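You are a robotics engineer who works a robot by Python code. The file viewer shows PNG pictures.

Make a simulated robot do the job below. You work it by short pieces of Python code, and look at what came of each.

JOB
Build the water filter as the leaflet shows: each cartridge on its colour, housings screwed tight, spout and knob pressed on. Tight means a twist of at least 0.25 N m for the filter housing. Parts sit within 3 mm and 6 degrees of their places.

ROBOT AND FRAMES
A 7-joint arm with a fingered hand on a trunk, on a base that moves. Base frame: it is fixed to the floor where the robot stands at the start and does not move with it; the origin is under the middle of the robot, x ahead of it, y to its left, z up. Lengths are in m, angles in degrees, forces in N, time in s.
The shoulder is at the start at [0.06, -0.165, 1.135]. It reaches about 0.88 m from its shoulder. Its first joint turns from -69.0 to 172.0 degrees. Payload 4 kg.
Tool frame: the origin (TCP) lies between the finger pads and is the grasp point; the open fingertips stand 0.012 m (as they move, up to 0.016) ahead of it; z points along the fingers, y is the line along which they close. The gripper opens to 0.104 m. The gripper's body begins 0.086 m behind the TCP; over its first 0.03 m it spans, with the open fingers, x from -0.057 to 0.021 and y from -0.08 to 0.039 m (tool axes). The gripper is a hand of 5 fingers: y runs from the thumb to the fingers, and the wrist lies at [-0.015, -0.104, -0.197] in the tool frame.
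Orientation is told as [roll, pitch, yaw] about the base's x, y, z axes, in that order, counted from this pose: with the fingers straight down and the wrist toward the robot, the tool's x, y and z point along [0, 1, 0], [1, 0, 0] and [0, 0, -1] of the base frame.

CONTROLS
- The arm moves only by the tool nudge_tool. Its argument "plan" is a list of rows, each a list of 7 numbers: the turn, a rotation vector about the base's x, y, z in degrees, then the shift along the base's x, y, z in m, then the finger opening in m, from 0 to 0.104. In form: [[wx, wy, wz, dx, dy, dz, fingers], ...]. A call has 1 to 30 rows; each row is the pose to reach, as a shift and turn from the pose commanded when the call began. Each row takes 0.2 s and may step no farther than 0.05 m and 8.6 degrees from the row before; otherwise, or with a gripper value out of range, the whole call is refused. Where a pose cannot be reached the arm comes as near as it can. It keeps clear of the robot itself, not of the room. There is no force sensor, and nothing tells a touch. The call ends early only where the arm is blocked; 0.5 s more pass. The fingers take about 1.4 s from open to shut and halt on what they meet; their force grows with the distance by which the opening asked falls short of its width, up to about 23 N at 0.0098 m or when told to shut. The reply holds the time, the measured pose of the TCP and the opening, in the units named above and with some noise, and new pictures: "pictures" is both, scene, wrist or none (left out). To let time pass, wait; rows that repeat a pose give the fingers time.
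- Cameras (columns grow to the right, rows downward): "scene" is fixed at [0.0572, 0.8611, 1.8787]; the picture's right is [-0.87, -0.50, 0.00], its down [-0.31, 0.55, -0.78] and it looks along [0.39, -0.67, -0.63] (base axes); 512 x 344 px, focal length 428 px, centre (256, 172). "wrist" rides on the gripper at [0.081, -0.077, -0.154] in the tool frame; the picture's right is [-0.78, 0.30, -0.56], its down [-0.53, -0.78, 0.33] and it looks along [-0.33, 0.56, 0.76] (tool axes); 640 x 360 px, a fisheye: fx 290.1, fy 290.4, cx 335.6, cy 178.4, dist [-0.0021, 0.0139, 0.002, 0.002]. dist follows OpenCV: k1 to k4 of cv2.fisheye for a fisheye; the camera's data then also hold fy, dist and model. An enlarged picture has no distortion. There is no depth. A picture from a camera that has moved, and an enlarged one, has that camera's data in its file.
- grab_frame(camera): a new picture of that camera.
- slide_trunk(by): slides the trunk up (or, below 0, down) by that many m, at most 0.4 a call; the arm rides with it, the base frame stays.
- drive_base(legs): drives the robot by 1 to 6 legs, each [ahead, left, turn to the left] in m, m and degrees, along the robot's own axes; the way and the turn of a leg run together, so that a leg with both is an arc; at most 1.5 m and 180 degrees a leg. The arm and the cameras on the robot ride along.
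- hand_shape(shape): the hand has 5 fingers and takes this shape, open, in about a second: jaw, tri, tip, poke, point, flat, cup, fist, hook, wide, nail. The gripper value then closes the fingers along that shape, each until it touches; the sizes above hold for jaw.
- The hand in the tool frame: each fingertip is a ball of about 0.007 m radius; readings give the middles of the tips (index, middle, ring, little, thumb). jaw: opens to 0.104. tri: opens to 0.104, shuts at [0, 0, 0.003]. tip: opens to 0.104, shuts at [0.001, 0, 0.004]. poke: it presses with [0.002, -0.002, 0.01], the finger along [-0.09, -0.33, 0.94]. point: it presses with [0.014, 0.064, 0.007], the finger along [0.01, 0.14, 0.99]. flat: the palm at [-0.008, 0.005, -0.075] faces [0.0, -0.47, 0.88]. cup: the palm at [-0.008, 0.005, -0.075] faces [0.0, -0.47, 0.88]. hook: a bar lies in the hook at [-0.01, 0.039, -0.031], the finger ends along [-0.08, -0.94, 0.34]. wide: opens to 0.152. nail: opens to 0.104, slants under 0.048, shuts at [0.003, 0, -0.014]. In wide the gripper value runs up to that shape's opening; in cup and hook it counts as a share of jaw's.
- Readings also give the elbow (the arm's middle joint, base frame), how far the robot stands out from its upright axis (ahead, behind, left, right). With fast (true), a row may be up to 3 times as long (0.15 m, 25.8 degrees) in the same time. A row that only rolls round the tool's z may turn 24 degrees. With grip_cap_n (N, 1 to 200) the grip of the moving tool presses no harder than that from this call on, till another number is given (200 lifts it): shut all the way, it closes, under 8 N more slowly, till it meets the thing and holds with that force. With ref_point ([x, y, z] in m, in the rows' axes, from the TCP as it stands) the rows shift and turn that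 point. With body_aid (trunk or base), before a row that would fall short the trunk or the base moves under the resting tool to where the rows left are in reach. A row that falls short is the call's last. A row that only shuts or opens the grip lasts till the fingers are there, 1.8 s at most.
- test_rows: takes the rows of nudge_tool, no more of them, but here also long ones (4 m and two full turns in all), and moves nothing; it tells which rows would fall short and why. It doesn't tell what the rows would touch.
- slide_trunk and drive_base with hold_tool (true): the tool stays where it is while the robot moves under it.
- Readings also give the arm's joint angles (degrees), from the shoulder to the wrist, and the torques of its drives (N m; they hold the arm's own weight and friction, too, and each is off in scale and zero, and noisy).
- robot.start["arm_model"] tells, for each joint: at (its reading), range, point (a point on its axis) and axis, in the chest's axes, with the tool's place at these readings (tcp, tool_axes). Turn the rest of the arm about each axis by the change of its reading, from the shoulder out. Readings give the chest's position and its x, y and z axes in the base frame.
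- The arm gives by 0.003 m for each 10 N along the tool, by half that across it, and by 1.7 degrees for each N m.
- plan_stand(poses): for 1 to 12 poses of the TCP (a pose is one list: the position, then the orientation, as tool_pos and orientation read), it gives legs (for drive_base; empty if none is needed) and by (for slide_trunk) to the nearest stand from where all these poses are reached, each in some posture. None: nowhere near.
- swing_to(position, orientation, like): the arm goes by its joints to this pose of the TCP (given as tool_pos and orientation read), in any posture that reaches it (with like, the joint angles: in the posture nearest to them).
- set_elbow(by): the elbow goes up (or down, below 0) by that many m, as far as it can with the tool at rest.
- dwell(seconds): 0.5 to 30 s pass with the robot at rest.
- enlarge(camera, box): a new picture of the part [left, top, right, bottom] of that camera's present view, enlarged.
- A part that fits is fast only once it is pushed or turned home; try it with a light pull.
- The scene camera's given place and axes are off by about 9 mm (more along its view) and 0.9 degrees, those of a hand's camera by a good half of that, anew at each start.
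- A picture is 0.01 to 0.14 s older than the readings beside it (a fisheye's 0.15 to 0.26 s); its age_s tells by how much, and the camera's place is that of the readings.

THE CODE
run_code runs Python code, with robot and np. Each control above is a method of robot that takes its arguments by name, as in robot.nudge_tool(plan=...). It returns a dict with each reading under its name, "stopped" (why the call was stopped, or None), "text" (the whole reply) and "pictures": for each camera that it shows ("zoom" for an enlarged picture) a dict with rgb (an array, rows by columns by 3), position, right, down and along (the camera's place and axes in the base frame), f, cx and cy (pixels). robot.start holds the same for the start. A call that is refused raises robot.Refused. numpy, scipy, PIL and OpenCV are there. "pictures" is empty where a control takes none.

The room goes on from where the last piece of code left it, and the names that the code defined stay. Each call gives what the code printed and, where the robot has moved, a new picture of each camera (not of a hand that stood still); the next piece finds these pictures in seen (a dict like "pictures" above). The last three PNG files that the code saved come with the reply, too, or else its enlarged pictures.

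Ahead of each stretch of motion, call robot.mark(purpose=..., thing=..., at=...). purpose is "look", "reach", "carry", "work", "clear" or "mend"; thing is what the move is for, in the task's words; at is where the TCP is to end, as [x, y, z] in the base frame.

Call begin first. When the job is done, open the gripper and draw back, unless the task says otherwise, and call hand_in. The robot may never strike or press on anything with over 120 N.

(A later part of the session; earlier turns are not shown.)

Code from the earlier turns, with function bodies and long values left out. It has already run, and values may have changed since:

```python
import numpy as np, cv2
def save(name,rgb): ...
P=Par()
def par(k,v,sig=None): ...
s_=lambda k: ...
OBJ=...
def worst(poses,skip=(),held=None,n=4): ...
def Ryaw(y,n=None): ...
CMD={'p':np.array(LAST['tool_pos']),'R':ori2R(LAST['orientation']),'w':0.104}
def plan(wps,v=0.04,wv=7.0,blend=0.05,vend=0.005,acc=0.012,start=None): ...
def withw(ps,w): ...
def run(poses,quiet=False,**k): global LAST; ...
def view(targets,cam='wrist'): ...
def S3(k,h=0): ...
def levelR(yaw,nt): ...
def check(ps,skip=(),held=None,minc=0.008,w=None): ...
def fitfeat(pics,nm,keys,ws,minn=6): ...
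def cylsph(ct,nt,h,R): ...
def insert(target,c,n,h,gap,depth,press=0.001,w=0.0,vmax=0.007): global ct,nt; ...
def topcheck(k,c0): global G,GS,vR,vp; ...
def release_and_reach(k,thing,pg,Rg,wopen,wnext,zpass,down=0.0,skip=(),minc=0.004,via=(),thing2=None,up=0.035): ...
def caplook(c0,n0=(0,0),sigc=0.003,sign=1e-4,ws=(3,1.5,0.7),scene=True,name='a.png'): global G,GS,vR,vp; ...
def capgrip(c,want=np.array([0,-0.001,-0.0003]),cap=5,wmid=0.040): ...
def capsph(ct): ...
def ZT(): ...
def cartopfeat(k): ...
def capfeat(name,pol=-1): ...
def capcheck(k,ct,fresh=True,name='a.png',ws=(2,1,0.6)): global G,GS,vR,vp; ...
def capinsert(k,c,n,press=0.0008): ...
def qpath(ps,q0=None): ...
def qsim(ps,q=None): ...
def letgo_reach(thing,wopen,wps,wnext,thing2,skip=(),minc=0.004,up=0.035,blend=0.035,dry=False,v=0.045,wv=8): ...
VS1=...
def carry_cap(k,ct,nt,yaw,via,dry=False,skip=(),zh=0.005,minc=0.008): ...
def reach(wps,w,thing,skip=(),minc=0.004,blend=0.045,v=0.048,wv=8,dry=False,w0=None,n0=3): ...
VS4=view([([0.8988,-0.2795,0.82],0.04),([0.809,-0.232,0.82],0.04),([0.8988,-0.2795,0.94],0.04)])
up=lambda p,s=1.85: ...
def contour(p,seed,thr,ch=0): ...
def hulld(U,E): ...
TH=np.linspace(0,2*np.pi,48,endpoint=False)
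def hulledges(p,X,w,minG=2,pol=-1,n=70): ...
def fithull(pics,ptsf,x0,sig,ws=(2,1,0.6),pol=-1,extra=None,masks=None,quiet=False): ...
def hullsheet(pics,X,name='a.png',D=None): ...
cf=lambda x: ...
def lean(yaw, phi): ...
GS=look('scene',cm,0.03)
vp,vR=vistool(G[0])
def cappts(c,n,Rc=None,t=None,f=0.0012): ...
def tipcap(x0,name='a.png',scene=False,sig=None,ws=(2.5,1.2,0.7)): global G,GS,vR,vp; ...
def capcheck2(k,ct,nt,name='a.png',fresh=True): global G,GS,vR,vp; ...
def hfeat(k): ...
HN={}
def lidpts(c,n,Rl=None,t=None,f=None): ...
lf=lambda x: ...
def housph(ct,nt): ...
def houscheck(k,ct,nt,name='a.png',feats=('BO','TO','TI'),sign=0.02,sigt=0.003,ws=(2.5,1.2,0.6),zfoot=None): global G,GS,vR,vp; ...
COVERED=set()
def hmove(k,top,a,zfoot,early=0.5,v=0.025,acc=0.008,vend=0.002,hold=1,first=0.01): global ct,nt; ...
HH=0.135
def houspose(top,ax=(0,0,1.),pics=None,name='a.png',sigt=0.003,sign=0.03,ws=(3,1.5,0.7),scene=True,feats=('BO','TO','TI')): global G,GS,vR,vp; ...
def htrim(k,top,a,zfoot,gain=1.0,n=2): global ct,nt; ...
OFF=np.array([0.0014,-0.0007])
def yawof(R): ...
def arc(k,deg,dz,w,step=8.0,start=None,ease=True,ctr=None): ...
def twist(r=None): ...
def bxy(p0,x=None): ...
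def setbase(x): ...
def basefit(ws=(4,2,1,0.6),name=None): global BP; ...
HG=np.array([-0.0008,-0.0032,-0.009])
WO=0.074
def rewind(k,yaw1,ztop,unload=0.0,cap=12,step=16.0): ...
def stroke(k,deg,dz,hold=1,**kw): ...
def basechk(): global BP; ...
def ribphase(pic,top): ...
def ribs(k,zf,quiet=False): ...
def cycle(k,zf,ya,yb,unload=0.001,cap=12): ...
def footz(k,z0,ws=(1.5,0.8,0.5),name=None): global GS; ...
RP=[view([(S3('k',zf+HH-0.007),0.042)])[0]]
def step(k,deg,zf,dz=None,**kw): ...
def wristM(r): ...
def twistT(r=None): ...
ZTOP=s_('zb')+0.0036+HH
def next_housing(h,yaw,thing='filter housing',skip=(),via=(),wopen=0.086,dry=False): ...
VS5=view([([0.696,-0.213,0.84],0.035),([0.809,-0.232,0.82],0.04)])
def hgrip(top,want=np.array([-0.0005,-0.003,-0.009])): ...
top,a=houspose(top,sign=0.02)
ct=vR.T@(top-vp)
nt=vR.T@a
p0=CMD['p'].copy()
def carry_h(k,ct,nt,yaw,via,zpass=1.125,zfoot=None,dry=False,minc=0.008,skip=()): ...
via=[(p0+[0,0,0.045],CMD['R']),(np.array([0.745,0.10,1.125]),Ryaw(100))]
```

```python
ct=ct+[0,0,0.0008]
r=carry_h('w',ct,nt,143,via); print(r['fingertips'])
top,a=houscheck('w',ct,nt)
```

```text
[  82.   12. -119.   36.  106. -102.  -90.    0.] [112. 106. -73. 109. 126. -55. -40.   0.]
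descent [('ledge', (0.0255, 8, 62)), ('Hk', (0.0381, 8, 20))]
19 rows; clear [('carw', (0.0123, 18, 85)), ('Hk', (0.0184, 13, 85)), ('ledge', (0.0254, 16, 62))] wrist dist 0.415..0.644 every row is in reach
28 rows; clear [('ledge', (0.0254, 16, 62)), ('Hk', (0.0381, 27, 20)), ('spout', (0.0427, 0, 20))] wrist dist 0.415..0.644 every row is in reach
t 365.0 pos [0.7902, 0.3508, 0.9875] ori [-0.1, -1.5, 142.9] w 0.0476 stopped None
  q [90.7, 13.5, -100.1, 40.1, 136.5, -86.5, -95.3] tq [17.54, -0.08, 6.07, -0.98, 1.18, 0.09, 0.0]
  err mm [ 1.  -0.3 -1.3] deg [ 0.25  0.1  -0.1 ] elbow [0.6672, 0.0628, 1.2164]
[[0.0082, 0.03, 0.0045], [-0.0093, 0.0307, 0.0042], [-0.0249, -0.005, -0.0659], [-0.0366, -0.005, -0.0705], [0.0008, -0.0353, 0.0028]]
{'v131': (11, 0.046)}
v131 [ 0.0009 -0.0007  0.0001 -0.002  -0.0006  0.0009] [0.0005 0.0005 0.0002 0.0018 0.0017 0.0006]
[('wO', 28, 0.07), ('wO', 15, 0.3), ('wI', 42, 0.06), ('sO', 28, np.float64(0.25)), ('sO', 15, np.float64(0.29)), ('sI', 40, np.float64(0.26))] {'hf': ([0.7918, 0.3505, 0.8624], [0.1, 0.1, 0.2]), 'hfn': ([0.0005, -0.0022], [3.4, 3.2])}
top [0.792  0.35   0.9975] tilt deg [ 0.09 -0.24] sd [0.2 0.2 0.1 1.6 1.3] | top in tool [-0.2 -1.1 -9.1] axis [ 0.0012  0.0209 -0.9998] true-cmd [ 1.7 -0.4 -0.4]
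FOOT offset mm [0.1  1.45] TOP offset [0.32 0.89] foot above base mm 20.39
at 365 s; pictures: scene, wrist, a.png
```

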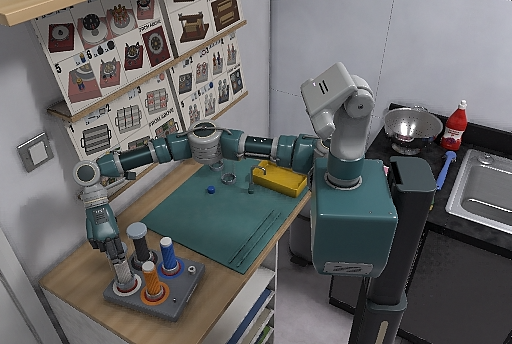

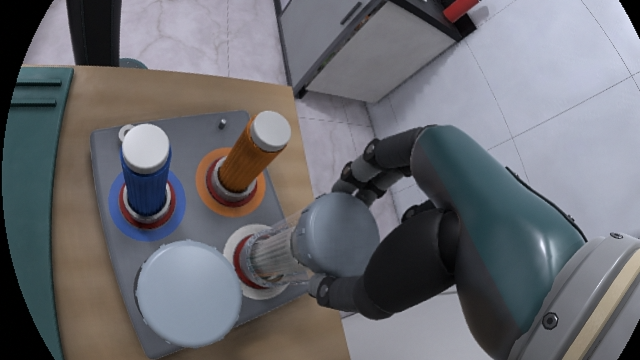

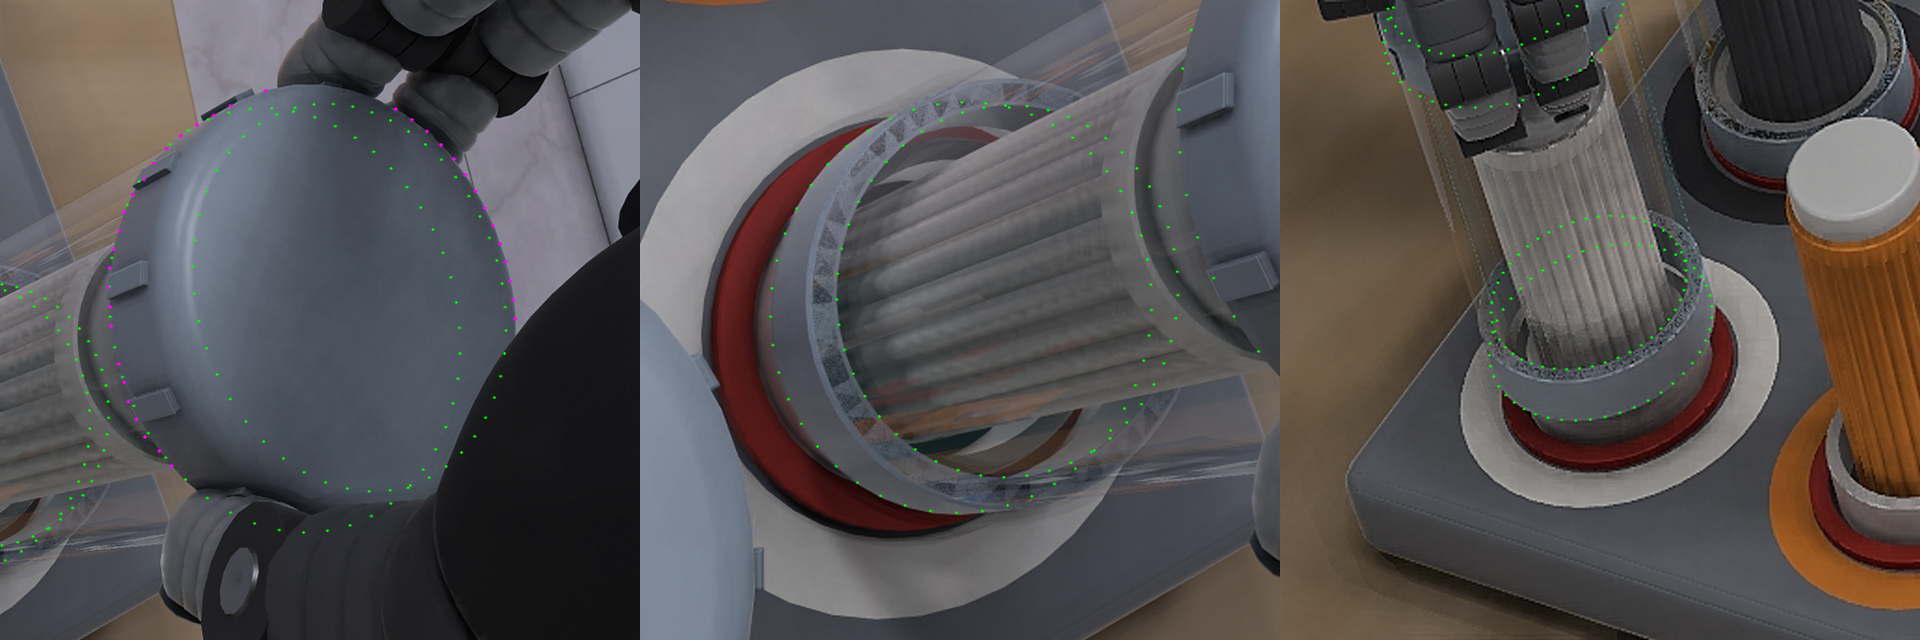

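```python
def hlower(k,top,a,zto=0.0152):
    global ct,nt
    p0=CMD['p'].copy(); R0=CMD['R']; ct=vR.T@(top-vp); nt=vR.T@a; ft=top-a*HH; d=np.r_[P['S'+k]-ft[:2],0]; z0=ft[2]-s_('zb')
    zs=[z0,max(z0-0.001,0.0185),0.018,0.0168,zto]
    r=run([(p0+d+[0,0,z-z0],R0,0) for z in zs]); print(r['fingertips']); return r
r=hlower('w',top,a)
top,a=houscheck('w',ct,nt)
```

```text
t 366.3 pos [0.7899, 0.3489, 0.9827] ori [-0.1, -1.5, 143.0] w 0.0474 stopped None
  q [90.3, 13.8, -100.0, 40.6, 136.2, -86.1, -95.4] tq [17.01, 0.09, 5.88, -1.05, 1.17, 0.05, -0.05]
  err mm [ 0.8 -0.7 -0.9] deg [ 0.25  0.1  -0.  ] elbow [0.667, 0.0601, 1.2123]
[[0.0082, 0.03, 0.0045], [-0.0093, 0.0307, 0.0042], [-0.0249, -0.005, -0.0659], [-0.0366, -0.005, -0.0705], [-0.0003, -0.0354, 0.0032]]
{'v132': (10, 0.045)}
v132 [ 0.0001 -0.0012  0.0017 -0.0006  0.0007  0.0003] [0.0005 0.0005 0.0002 0.0018 0.0017 0.0006]
[('wO', 30, 0.09), ('wO', 17, 0.23), ('wI', 44, 0.03), ('sO', 28, np.float64(0.26)), ('sO', 10, np.float64(0.45)), ('sI', 34, np.float64(0.13))] {'hf': ([0.7911, 0.3485, 0.8583], [0.1, 0.1, 0.2]), 'hfn': ([0.0035, -0.0035], [3.4, 3.2])}
top [0.7915 0.3481 0.9934] tilt deg [ 0.14 -0.17] sd [0.2 0.2 0.1 1.6 1.3] | top in tool [-0.5 -1.1 -9.3] axis [ 0.0019  0.0231 -0.9997] true-cmd [ 1.  -1.1  0.5]
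FOOT offset mm [-0.56 -0.6 ] TOP offset [-0.24 -1.02] foot above base mm 16.31
at 366 s; pictures: scene, wrist, a.png
```

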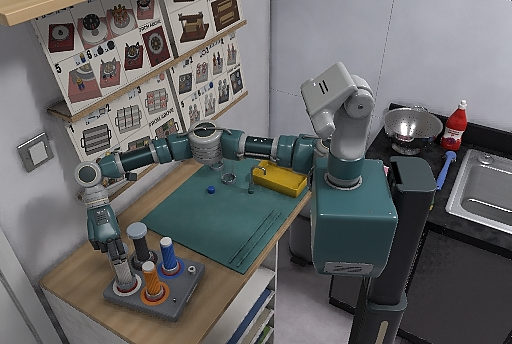

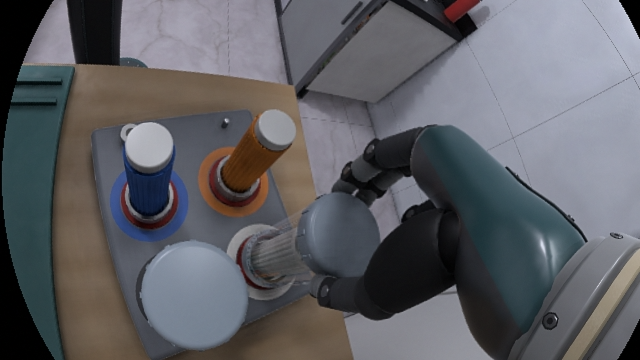

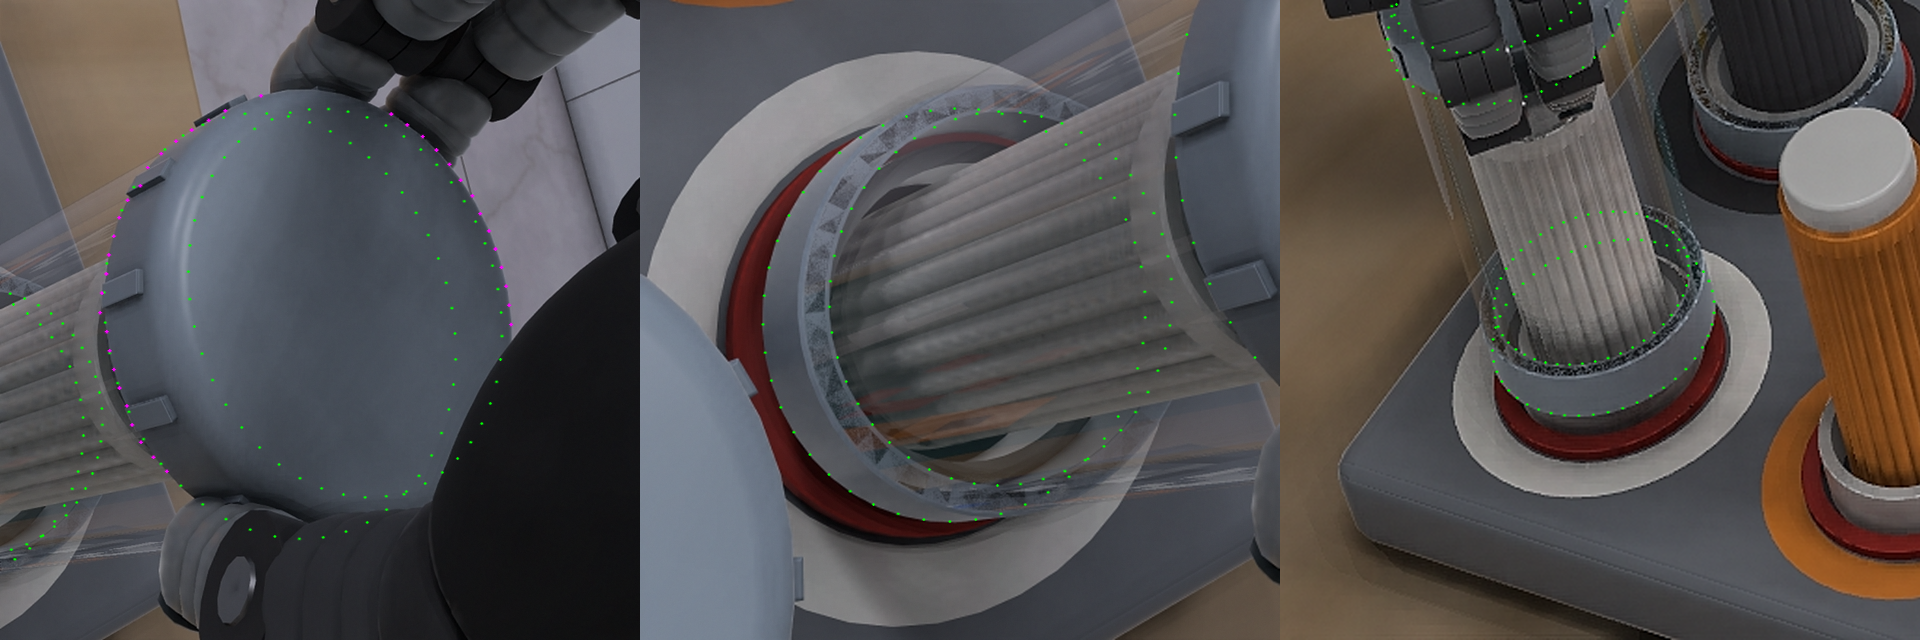

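```python
def tothread(k,top,a):
    global ct,nt
    p0=CMD['p'].copy(); R0=CMD['R']; ct=vR.T@(top-vp); nt=vR.T@a; z0=(top-a*HH)[2]-s_('zb'); d=np.r_[P['S'+k]-top[:2],0]*0.7
    r=run([(p0+d+[0,0,(0.0098-z0)*t],R0,0) for t in(0.35,0.7,1.0)]); print(r['fingertips'])
    return footz(k,0.0126)
zf=tothread('w',top,a)
assert abs(zf-0.0125)<0.0007
COVERED.add('w'); YB=-43; y0=yawof(CMD['R']); ribs('w',zf)
r=stroke('w',YB-y0,-0.0012,step=8.4); print('TWIST',np.round(twistT(),2)); zf=footz('w',zf-0.0015); ribs('w',zf); TOT=y0-YB
```

```text
t 367.1 pos [0.7898, 0.3502, 0.9798] ori [-0.2, -1.5, 142.9] w 0.048 stopped None
  q [89.8, 13.3, -99.9, 39.8, 135.9, -86.0, -95.8] tq [14.12, -0.42, 4.76, -0.43, 0.59, 0.07, -0.12]
  err mm [ 0.5 -0.1  2.7] deg [ 0.33  0.04 -0.11] elbow [0.6672, 0.0619, 1.2099]
[[0.0082, 0.03, 0.0045], [-0.0093, 0.0307, 0.0042], [-0.0249, -0.005, -0.0659], [-0.0366, -0.005, -0.0705], [-0.0003, -0.0354, 0.0032]]
foot above base mm 12.49 (by the lid 13.44)
ribs: 17.2 (0.28) in tool 24.4
24 rows; clear [('Hk', (0.0244, 23, 11)), ('ledge', (0.026, 0, 62)), ('caro', (0.0327, 16, 20))] wrist dist 0.479..0.629 every row is in reach
t 372.3 pos [0.7925, 0.3496, 0.9784] ori [0.4, -1.2, -42.7] w 0.0482 stopped None
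  q [99.5, 5.1, -113.2, 69.1, 77.1, -97.1, 129.9] tq [13.28, -0.24, 5.07, -2.52, -0.12, -0.25, -0.11]
  err mm [1.2 0.5 2.5] deg [ 0.31 -0.19  0.31] elbow [0.6494, 0.1036, 1.2657]
TWIST [ 0.01 -0.09]
foot above base mm 10.94 (by the lid 11.85)
ribs: 10.9 (0.31) in tool 23.6
at 372 s; pictures: scene, wrist, 1241_zoom.png, 1243_zoom.png, 1245_zoom.png
```

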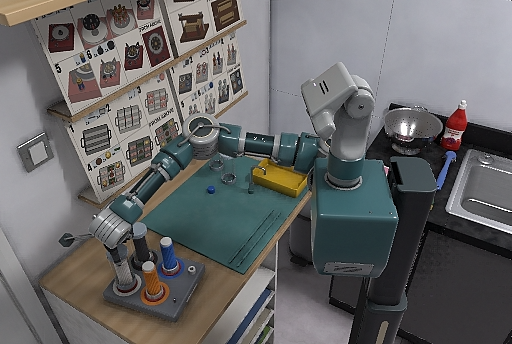

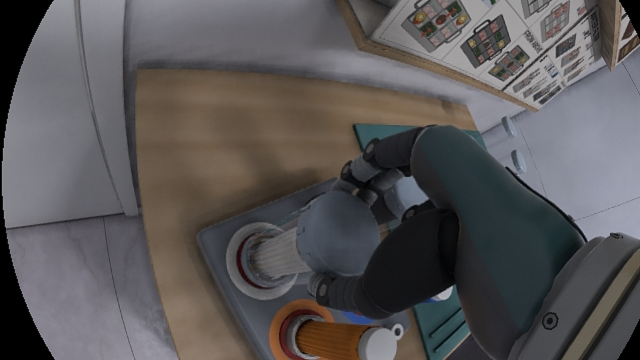

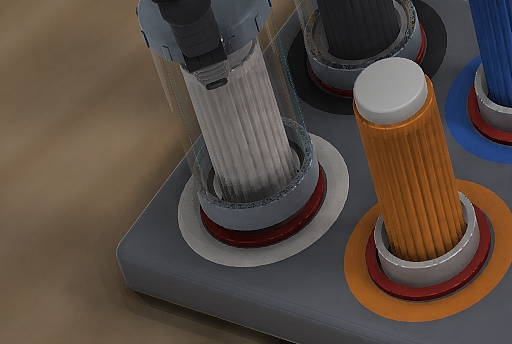

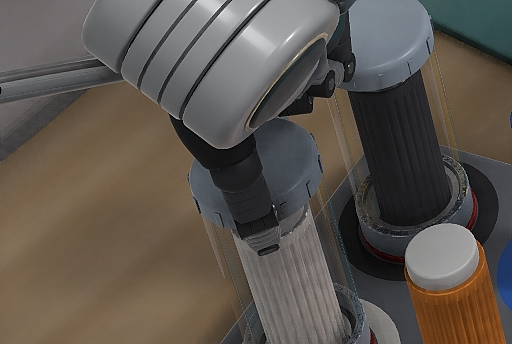

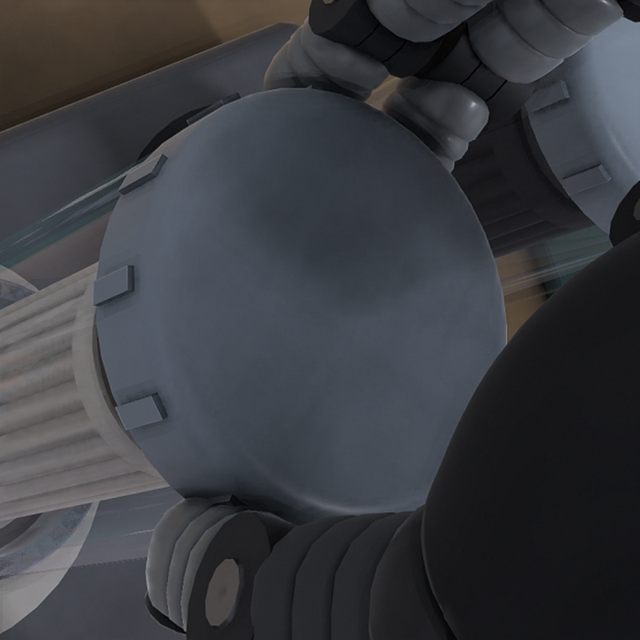

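```python
def cycle(k,zf,ya,yb,unload=0.0005,cap=12):
    global TOT
    r=rewind(k,ya,s_('zb')+zf+HH,unload=unload,cap=cap); a0=ribs(k,zf,True)[1]
    dz=(yb-ya)/360*0.003; r=stroke(k,yb-ya,dz-0.0003,step=8.4); z=footz(k,zf+dz); a1=ribs(k,z,True)[1]; TOT+=ya-yb
    slip=(a1-a0+10)%30-10; T=twistT(); print('TOTAL %.0f sank mm %.2f of %.2f; rib lag %.1f; twist'%(TOT,(zf-z)*1000,-dz*1000,slip),np.round(T,2))
    return z,(abs(z-zf-dz)<0.0004 and abs(slip)<5 and T[1]<0.2)
YA=143
for i in range(4):
    zf,ok=cycle('w',zf,YA,YB,unload=0.002 if i==0 else 0.0)
    if not ok: break
basechk()
```

```text
14 rows; clear [('Hk', (0.015, 9, 20)), ('caro', (0.0246, 3, 20)), ('ledge', (0.0298, 12, 62))] wrist dist 0.481..0.631 every row is in reach
24 rows; clear [('Hk', (0.0236, 23, 11)), ('ledge', (0.0318, 0, 62)), ('caro', (0.0351, 16, 20))] wrist dist 0.484..0.625 every row is in reach
t 383.6 pos [0.7947, 0.3466, 0.9778] ori [0.3, -0.3, -43.1] w 0.0462 stopped None
  q [97.9, 6.1, -110.7, 68.7, 75.4, -97.9, 129.1] tq [13.91, -1.58, 6.04, -1.48, 0.37, -0.33, -0.16]
  err mm [ 1.5 -1.6  0.9] deg [ 0.01 -0.42 -0.1 ] elbow [0.65, 0.1014, 1.2552]
foot above base mm 9.48 (by the lid 10.10)
TOTAL 372 sank mm 1.46 of 1.55; rib lag 2.2; twist [ 0.05 -0.15]
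13 rows; clear [('Hk', (0.015, 8, 20)), ('caro', (0.024, 2, 20)), ('ledge', (0.0298, 11, 62))] wrist dist 0.481..0.630 every row is in reach
24 rows; clear [('Hk', (0.0234, 23, 11)), ('ledge', (0.0318, 0, 62)), ('caro', (0.0347, 16, 20))] wrist dist 0.484..0.625 every row is in reach
t 395.4 pos [0.797, 0.3471, 0.9761] ori [0.5, 0.0, -42.7] w 0.0477 stopped None
  q [97.5, 6.5, -109.8, 68.9, 74.5, -98.1, 128.8] tq [14.26, -2.37, 6.54, -1.04, 0.4, -0.44, -0.14]
  err mm [ 3.8 -1.1  0.7] deg [ 0.37 -0.34  0.3 ] elbow [0.6493, 0.0979, 1.2512]
foot above base mm 7.92 (by the lid 8.68)
TOTAL 558 sank mm 1.55 of 1.55; rib lag 2.0; twist [ 0.1  -0.13]
13 rows; clear [('Hk', (0.015, 8, 20)), ('caro', (0.0234, 2, 20)), ('ledge', (0.0298, 11, 62))] wrist dist 0.481..0.631 every row is in reach
24 rows; clear [('Hk', (0.0233, 23, 11)), ('ledge', (0.0318, 0, 62)), ('caro', (0.0344, 16, 20))] wrist dist 0.485..0.626 every row is in reach
t 406.5 pos [0.7939, 0.3476, 0.9737] ori [0.1, -0.2, -42.9] w 0.0474 stopped None
  q [90.9, 7.7, -100.6, 68.4, 65.1, -103.7, 127.0] tq [13.73, -2.0, 6.26, 0.03, 0.32, -0.48, -0.13]
  err mm [ 0.7 -0.6 -0.1] deg [-0.06 -0.21  0.1 ] elbow [0.6559, 0.0952, 1.2218]
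foot above base mm 6.37 (by the lid 7.22)
TOTAL 744 sank mm 1.56 of 1.55; rib lag 5.1; twist [ 0.1  -0.12]
base shift mm [ 0.05 -0.15] turn deg -0.05 res 0.31
at 407 s; pictures: scene, wrist, 1288_zoom.png, 1289_zoom.png, 1290_zoom.png
```

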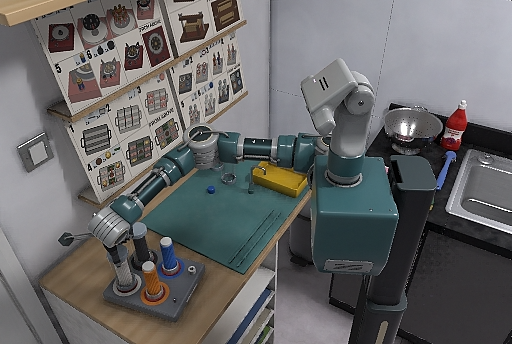

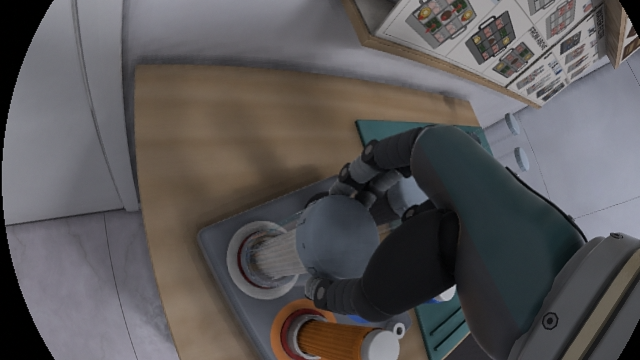

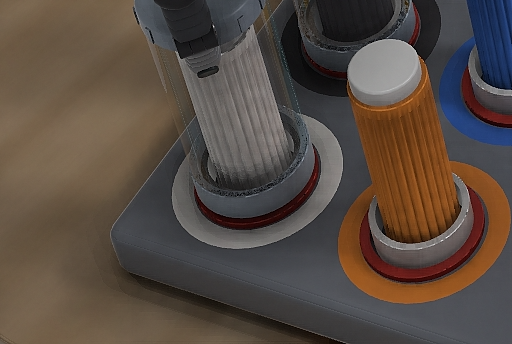

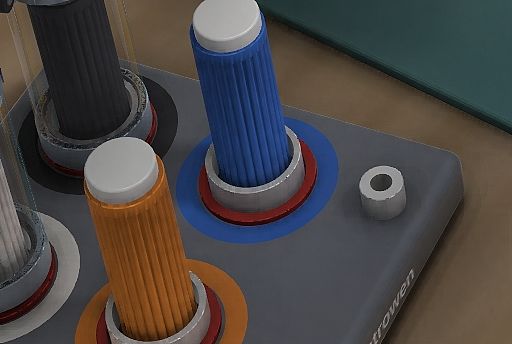

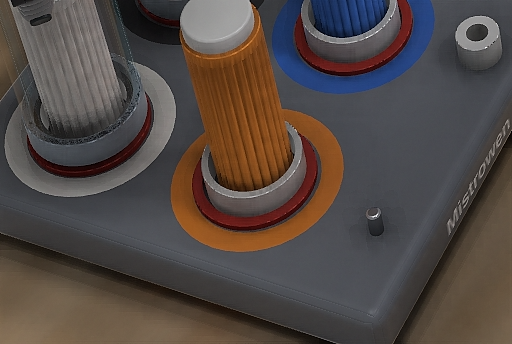

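```python
zf,ok=cycle('w',zf,YA,YB,unload=0.0)
assert abs(zf-0.0048)<0.0004
def laststroke(k,zf,ya,yb,cap=16):
    global TOT
    r=rewind(k,ya,s_('zb')+zf+HH,unload=0.0,cap=cap); a0=ribs(k,zf,True)[1]; RP[:]=[view([(S3(k,zf+HH-0.007),0.042)])[0]]
    ps=arc(k,yb-ya+24,0.0036-zf-0.0003,0.0,step=8.4,ease=True)[:-1]
    rest_=yb-yawof(ps[-1][1]); ps+=arc(k,rest_,-0.0002,0.0,step=4.5,start=ps[-1][:2],ease=False)
    check(ps,skip=['car'+k,'col'+k,'H'+k],w=0.056,minc=0.004); robot.mark(purpose='work',thing='filter housing',at=list(map(float,ps[-1][0])))
    r=run(ps); TOT+=ya-yb; print(r['fingertips']); z=footz(k,0.0036); a1=ribs(k,z,True)[1]
    print('TOTAL %.0f rib lag %.1f twist'%(TOT,(a1-a0+5)%30-5),np.round(twistT(),2)); RP.append(view([(S3(k,z+HH-0.007),0.042)])[0]); basechk()
    save('a.png',np.hstack([p['rgb'] for p in RP[-2:]]+[cv2.resize(GS['rgb'][:,84:428],(640,640),interpolation=cv2.INTER_CUBIC)])); return z
zf=laststroke('w',zf,YA,YB)
```

```text
13 rows; clear [('Hk', (0.015, 8, 20)), ('caro', (0.0229, 2, 20)), ('ledge', (0.0298, 11, 62))] wrist dist 0.480..0.630 every row is in reach
24 rows; clear [('Hk', (0.0228, 23, 12)), ('ledge', (0.0318, 0, 62)), ('caro', (0.034, 16, 20))] wrist dist 0.484..0.625 every row is in reach
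t 418.2 pos [0.7962, 0.3484, 0.9715] ori [0.2, -0.2, -43.0] w 0.0475 stopped None
  q [94.0, 7.2, -104.9, 68.6, 69.5, -101.2, 128.0] tq [14.24, -0.95, 6.04, -0.88, 0.21, -0.54, -0.11]
  err mm [ 3.   0.2 -0.8] deg [ 0.01 -0.28  0.  ] elbow [0.6574, 0.0985, 1.2343]
foot above base mm 4.88 (by the lid 5.39)
TOTAL 930 sank mm 1.49 of 1.55; rib lag 2.8; twist [ 0.1  -0.09]
13 rows; clear [('Hk', (0.015, 8, 20)), ('caro', (0.0225, 2, 20)), ('ledge', (0.0298, 11, 62))] wrist dist 0.481..0.630 every row is in reach
27 rows; clear [('Hk', (0.0223, 26, 12)), ('ledge', (0.0318, 0, 62)), ('caro', (0.0338, 15, 20))] wrist dist 0.484..0.626 every row is in reach
t 429.9 pos [0.7944, 0.3493, 0.9708] ori [0.5, -0.5, -42.3] w 0.0454 stopped None
  q [95.1, 6.7, -107.9, 69.0, 71.3, -99.0, 128.8] tq [14.32, 1.65, 5.12, -1.63, 0.31, -1.12, 0.12]
  err mm [ 1.2  1.1 -0.1] deg [ 0.03 -0.71  0.7 ] elbow [0.6553, 0.0978, 1.2426]
[[0.0108, 0.0267, 0.004], [-0.0078, 0.0289, 0.0044], [-0.0249, -0.0042, -0.0665], [-0.0363, -0.0044, -0.0713], [-0.0052, -0.0364, 0.0032]]
foot above base mm 3.55 (by the lid 4.23)
TOTAL 1116 rib lag 10.7 twist [0.45 0.2 ]
base shift mm [ 0.04 -0.16] turn deg -0.05 res 0.31
at 430 s; pictures: scene, wrist, a.png
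```

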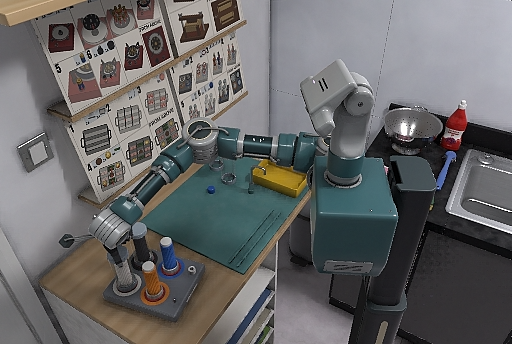

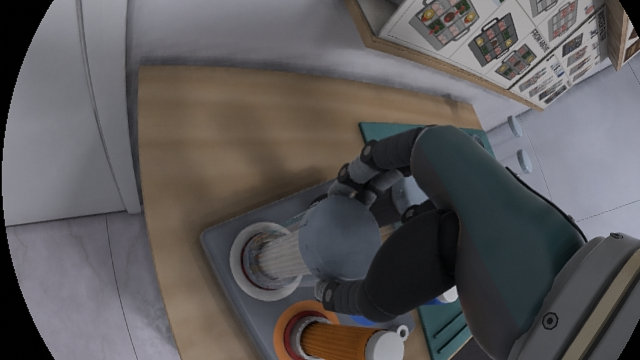

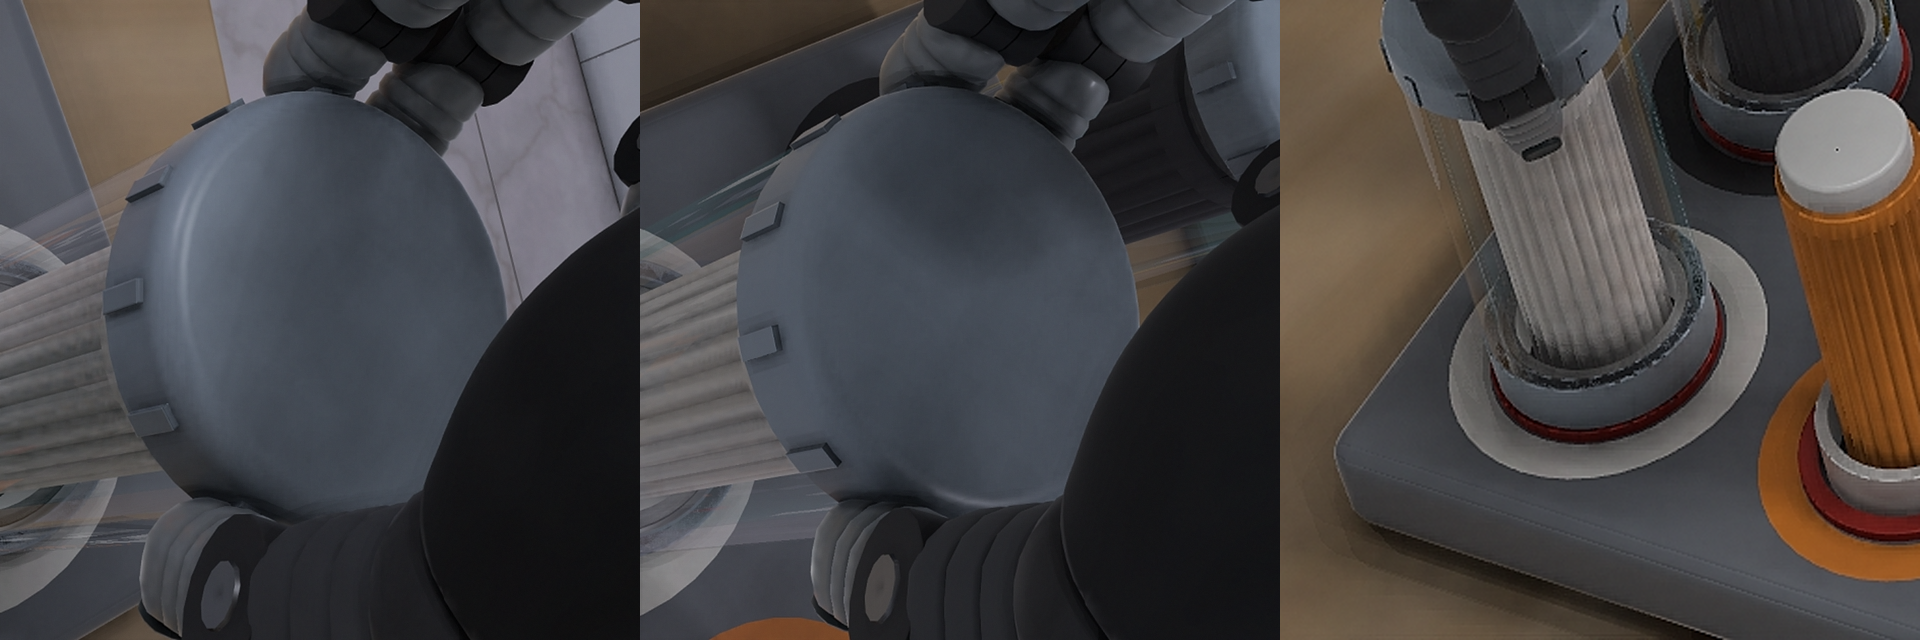

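```python
def more(k,deg,cap):
    ps=arc(k,-deg,-0.0001,0.0,step=3.0,ease=False); check(ps,skip=['car'+k,'col'+k,'H'+k],w=0.056,minc=0.004)
    r=run(ps,grip_cap_n=cap); print(r['fingertips'],'TWIST',np.round(twistT(),2)); ribs(k,0.0036); basechk()
more('w',6,18)
```

```text
2 rows; clear [('Hk', (0.0194, 1, 12)), ('caro', (0.0531, 0, 20)), ('carb', (0.0798, 1, 41))] wrist dist 0.572..0.577 every row is in reach
t 430.6 pos [0.7938, 0.3488, 0.9725] ori [0.4, -0.5, -47.7] w 0.045 stopped None
  q [95.3, 5.1, -108.6, 65.6, 74.2, -100.6, 131.6] tq [14.61, 2.15, 5.43, -2.63, 0.34, -1.06, 0.37]
  err mm [0.8 0.9 1.7] deg [-0.11 -0.63  1.3 ] elbow [0.6493, 0.1056, 1.2431]
[[0.0108, 0.0267, 0.004], [-0.0078, 0.0289, 0.0044], [-0.0249, -0.0042, -0.0665], [-0.0363, -0.0044, -0.0713], [-0.0036, -0.0354, 0.0031]] TWIST [0.73 0.52]
ribs: 24.7 (0.36) in tool 12.3
base shift mm [ 0.04 -0.16] turn deg -0.05 res 0.31
at 431 s; pictures: scene, wrist, 1334_zoom.png, 1335_zoom.png, 1336_zoom.png
```

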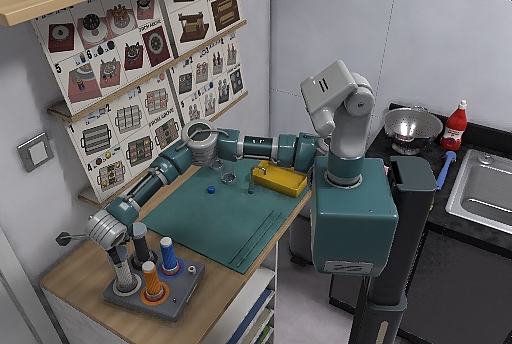

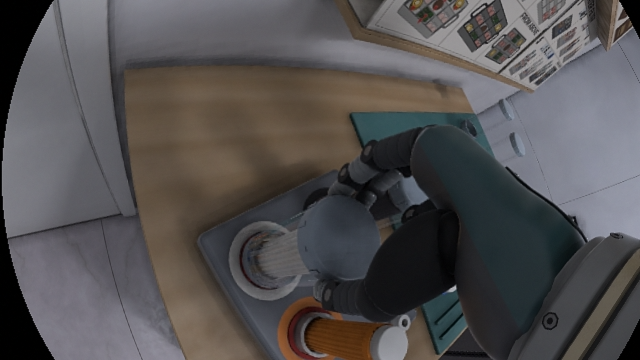

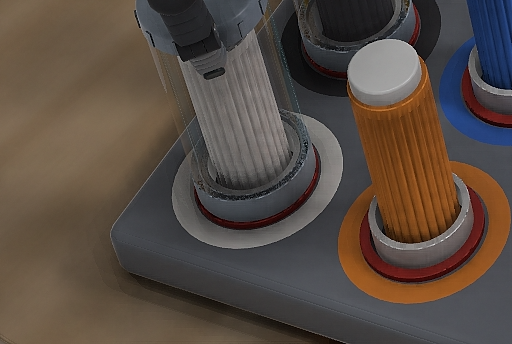

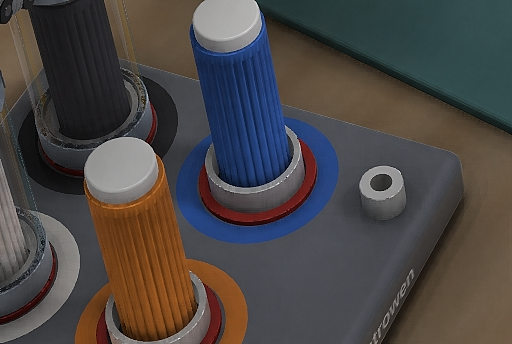

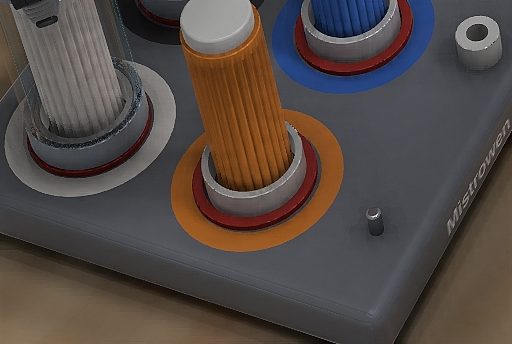

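```python
OBJ['Hw']=[*P['Sw'],0.0295,ZTOP]
for o in('carw','colw'): OBJ.pop(o,None)
par('h2',[*P['h2'][:2],s_('zm')],[0.003,0.003,0.0005]); fitfeat([VS5[1],VS1[5],VS4[1]],HN['h2'],('h2',),(2,1,0.6)); OBJ['h2'][:2]=P['h2'][:2]
r=next_housing('h2',52,skip=['Hw'])
top,a=houspose(np.r_[P['h2'][:2],s_('zm')+HH],sign=0.003)
```

```text
[('wO', 20, np.float64(0.22)), ('wI', 15, np.float64(0.44)), ('wO', 30, 0.1), ('wI', 60, 0.06), ('wO', 25, np.float64(0.24)), ('wI', 21, np.float64(0.23)), ('wO', 26, np.float64(0.43))] {'h2': ([0.8082, -0.2312, 0.8108], [0.1, 0.1, 0.1])}
[  91.    5. -112.   65.   56. -103.  -58.    0.] [107. 102. -99. 121. 123. -52. 131.   0.]
20 rows; clear [('h2', (0.006, 19, 21)), ('Hk', (0.0161, 0, 11)), ('h3', (0.0388, 19, 39))] wrist dist 0.362..0.577 every row is in reach
t 437.0 pos [0.809, -0.2282, 0.9384] ori [0.1, -0.1, 51.8] w 0.086 stopped None
  q [117.2, 102.1, -124.2, 84.6, 114.3, -56.5, -53.4] tq [3.22, -13.09, 7.86, 0.62, 0.72, 0.44, -0.04]
  err mm [ 0.8 -0.7 -0.4] deg [ 0.14  0.02 -0.2 ] elbow [0.4397, -0.3477, 1.1835]
[('wO', 29, 0.09), ('wO', 26, 0.26), ('wI', 60, 0.14), ('sO', 27, np.float64(0.3)), ('sO', 30, np.float64(0.33)), ('sI', 57, np.float64(0.27))] {'hf': ([0.808, -0.2327, 0.8118], [0.1, 0.1, 0.2]), 'hfn': ([0.0041, -0.0], [3.1, 3.3])}
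top [ 0.8083 -0.2326  0.9466] tilt deg [0.07 0.  ] sd [0.1 0.1 0.2 1.1 1.1] | top in tool [-2.2 -4.1 -7.7] axis [ 0.0001  0.0041 -1.    ] true-cmd [ 0.9 -0.5  0.1]
at 437 s; pictures: scene, wrist, a.png
```

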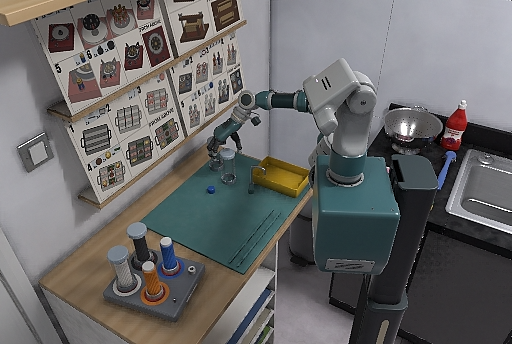

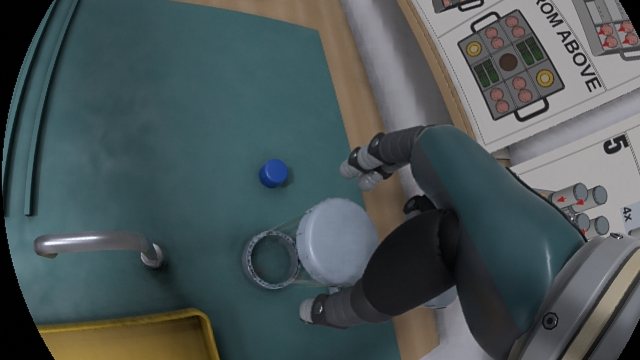

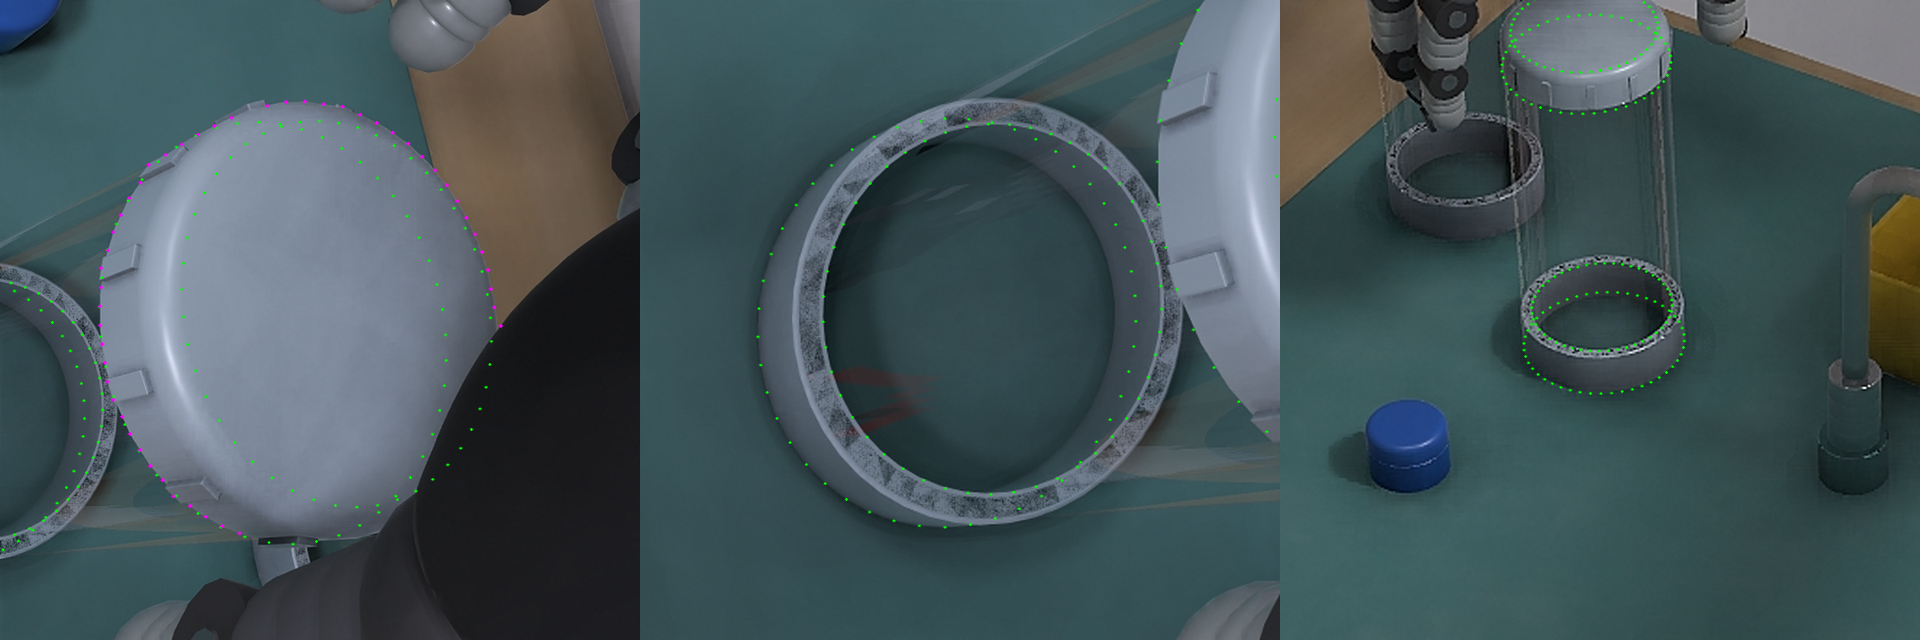

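```python
VS6=view([([0.696,-0.213,0.845],0.035),([0.668,-0.213,0.935],0.05),([0.831,-0.1425,0.822],0.025),([*P['h2'][:2],0.82],0.04)])
r=hgrip(top,want=np.array([-0.0008,-0.0025,-0.0088]))
top,a=houspose(top,sign=0.02,scene=False,name='b.png')
ct=vR.T@(top-vp); nt=vR.T@a; assert 0.043<r['width']<0.056
p0=CMD['p'].copy(); hold=OBJ.pop('h2')
via=[(p0+[0,0,0.05],CMD['R']),(np.array([0.765,0.0,1.12]),Ryaw(95))]
r=carry_h('b',ct,nt,144,via); print(r['fingertips'])
top,a=houscheck('b',ct,nt)
```

```text
trim mm [ 0.1137 -2.1524 -1.0927]
t 439.8 pos [0.81, -0.231, 0.9371] ori [0.0, 0.0, 51.8] w 0.0494 stopped None
  q [117.2, 102.1, -124.3, 84.4, 114.5, -56.5, -53.7] tq [3.42, -12.54, 7.97, 1.16, 0.73, 0.38, -0.02]
  err mm [ 1.7 -1.4 -0.7] deg [ 0.   0.  -0.2] elbow [0.4369, -0.3486, 1.1841]
[[0.0087, 0.0309, 0.0036], [-0.0078, 0.0322, 0.0034], [-0.0251, -0.0076, -0.0571], [-0.036, -0.0079, -0.065], [0.0004, -0.0338, 0.0026]]
[('wO', 29, 0.04), ('wO', 29, 0.05), ('wI', 60, 0.03)] {'hf': ([0.8071, -0.2335, 0.8123], [0.1, 0.1, 0.3]), 'hfn': ([0.0042, 0.0015], [3.2, 3.4])}
top [ 0.8083 -0.2326  0.9475] tilt deg [0.55 0.41] sd [0.2 0.2 0.2 1.1 1.6] | top in tool [-1.9 -0.6 -9.4] axis [-0.0011  0.0147 -0.9999] true-cmd [-1.1 -1.3  0.3]
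[  78.   40. -120.   82.  114.  -93.  -77.    0.] [114. 102. -76.  97. 129. -58. -51.   0.]
descent [('sock', (0.0294, 8, 75)), ('Hk', (0.0355, 0, 83))]
20 rows; clear [('carb', (0.0124, 19, 85)), ('Hk', (0.0355, 19, 83)), ('h3', (0.0436, 0, 39))] wrist dist 0.468..0.527 every row is in reach
29 rows; clear [('Hk', (0.038, 28, 20)), ('h3', (0.0436, 0, 39)), ('caro', (0.047, 28, 10))] wrist dist 0.468..0.527 every row is in reach
t 446.3 pos [0.7132, 0.2377, 0.9893] ori [0.1, -1.0, 143.9] w 0.0 stopped None
  q [98.2, 39.7, -108.3, 84.3, 136.5, -71.9, -86.9] tq [13.79, -1.34, 7.53, -1.15, 1.04, 0.11, -0.03]
  err mm [-0.5 -0.7  0.4] deg [-0.04  0.23 -0.1 ] elbow [0.6679, -0.0956, 1.2517]
[[0.0076, 0.0036, 0.0041], [-0.0103, 0.0017, 0.0031], [-0.0248, -0.0065, -0.0641], [-0.0359, -0.0062, -0.0706], [-0.0002, -0.0031, 0.0021]]
{'v151': (6, 0.038)}
v151 [-0.0002 -0.0001 -0.0001  0.0007  0.0005  0.0019] [0.0005 0.0004 0.0004 0.0016 0.0016 0.0006]
[('wO', 18, 0.12), ('wO', 11, 0.3), ('wI', 18, 0.3), ('sO', 16, np.float64(0.17)), ('sI', 7, np.float64(0.06))] {'hf': ([0.7159, 0.2376, 0.8644], [0.1, 0.1, 0.2]), 'hfn': ([0.0037, 0.0003], [3.8, 3.9])}
top [0.7167 0.2378 0.9994] tilt deg [0.36 0.08] sd [0.3 0.2 0.2 2.6 2. ] | top in tool [ -2.   -1.5 -10.2] axis [-0.0031  0.0132 -0.9999] true-cmd [ 0.6 -1.3  0.4]
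FOOT offset mm [-0.88 -1.17] TOP offset [-0.03 -0.99] foot above base mm 22.34
at 446 s; pictures: scene, wrist, b.png, a.png
```

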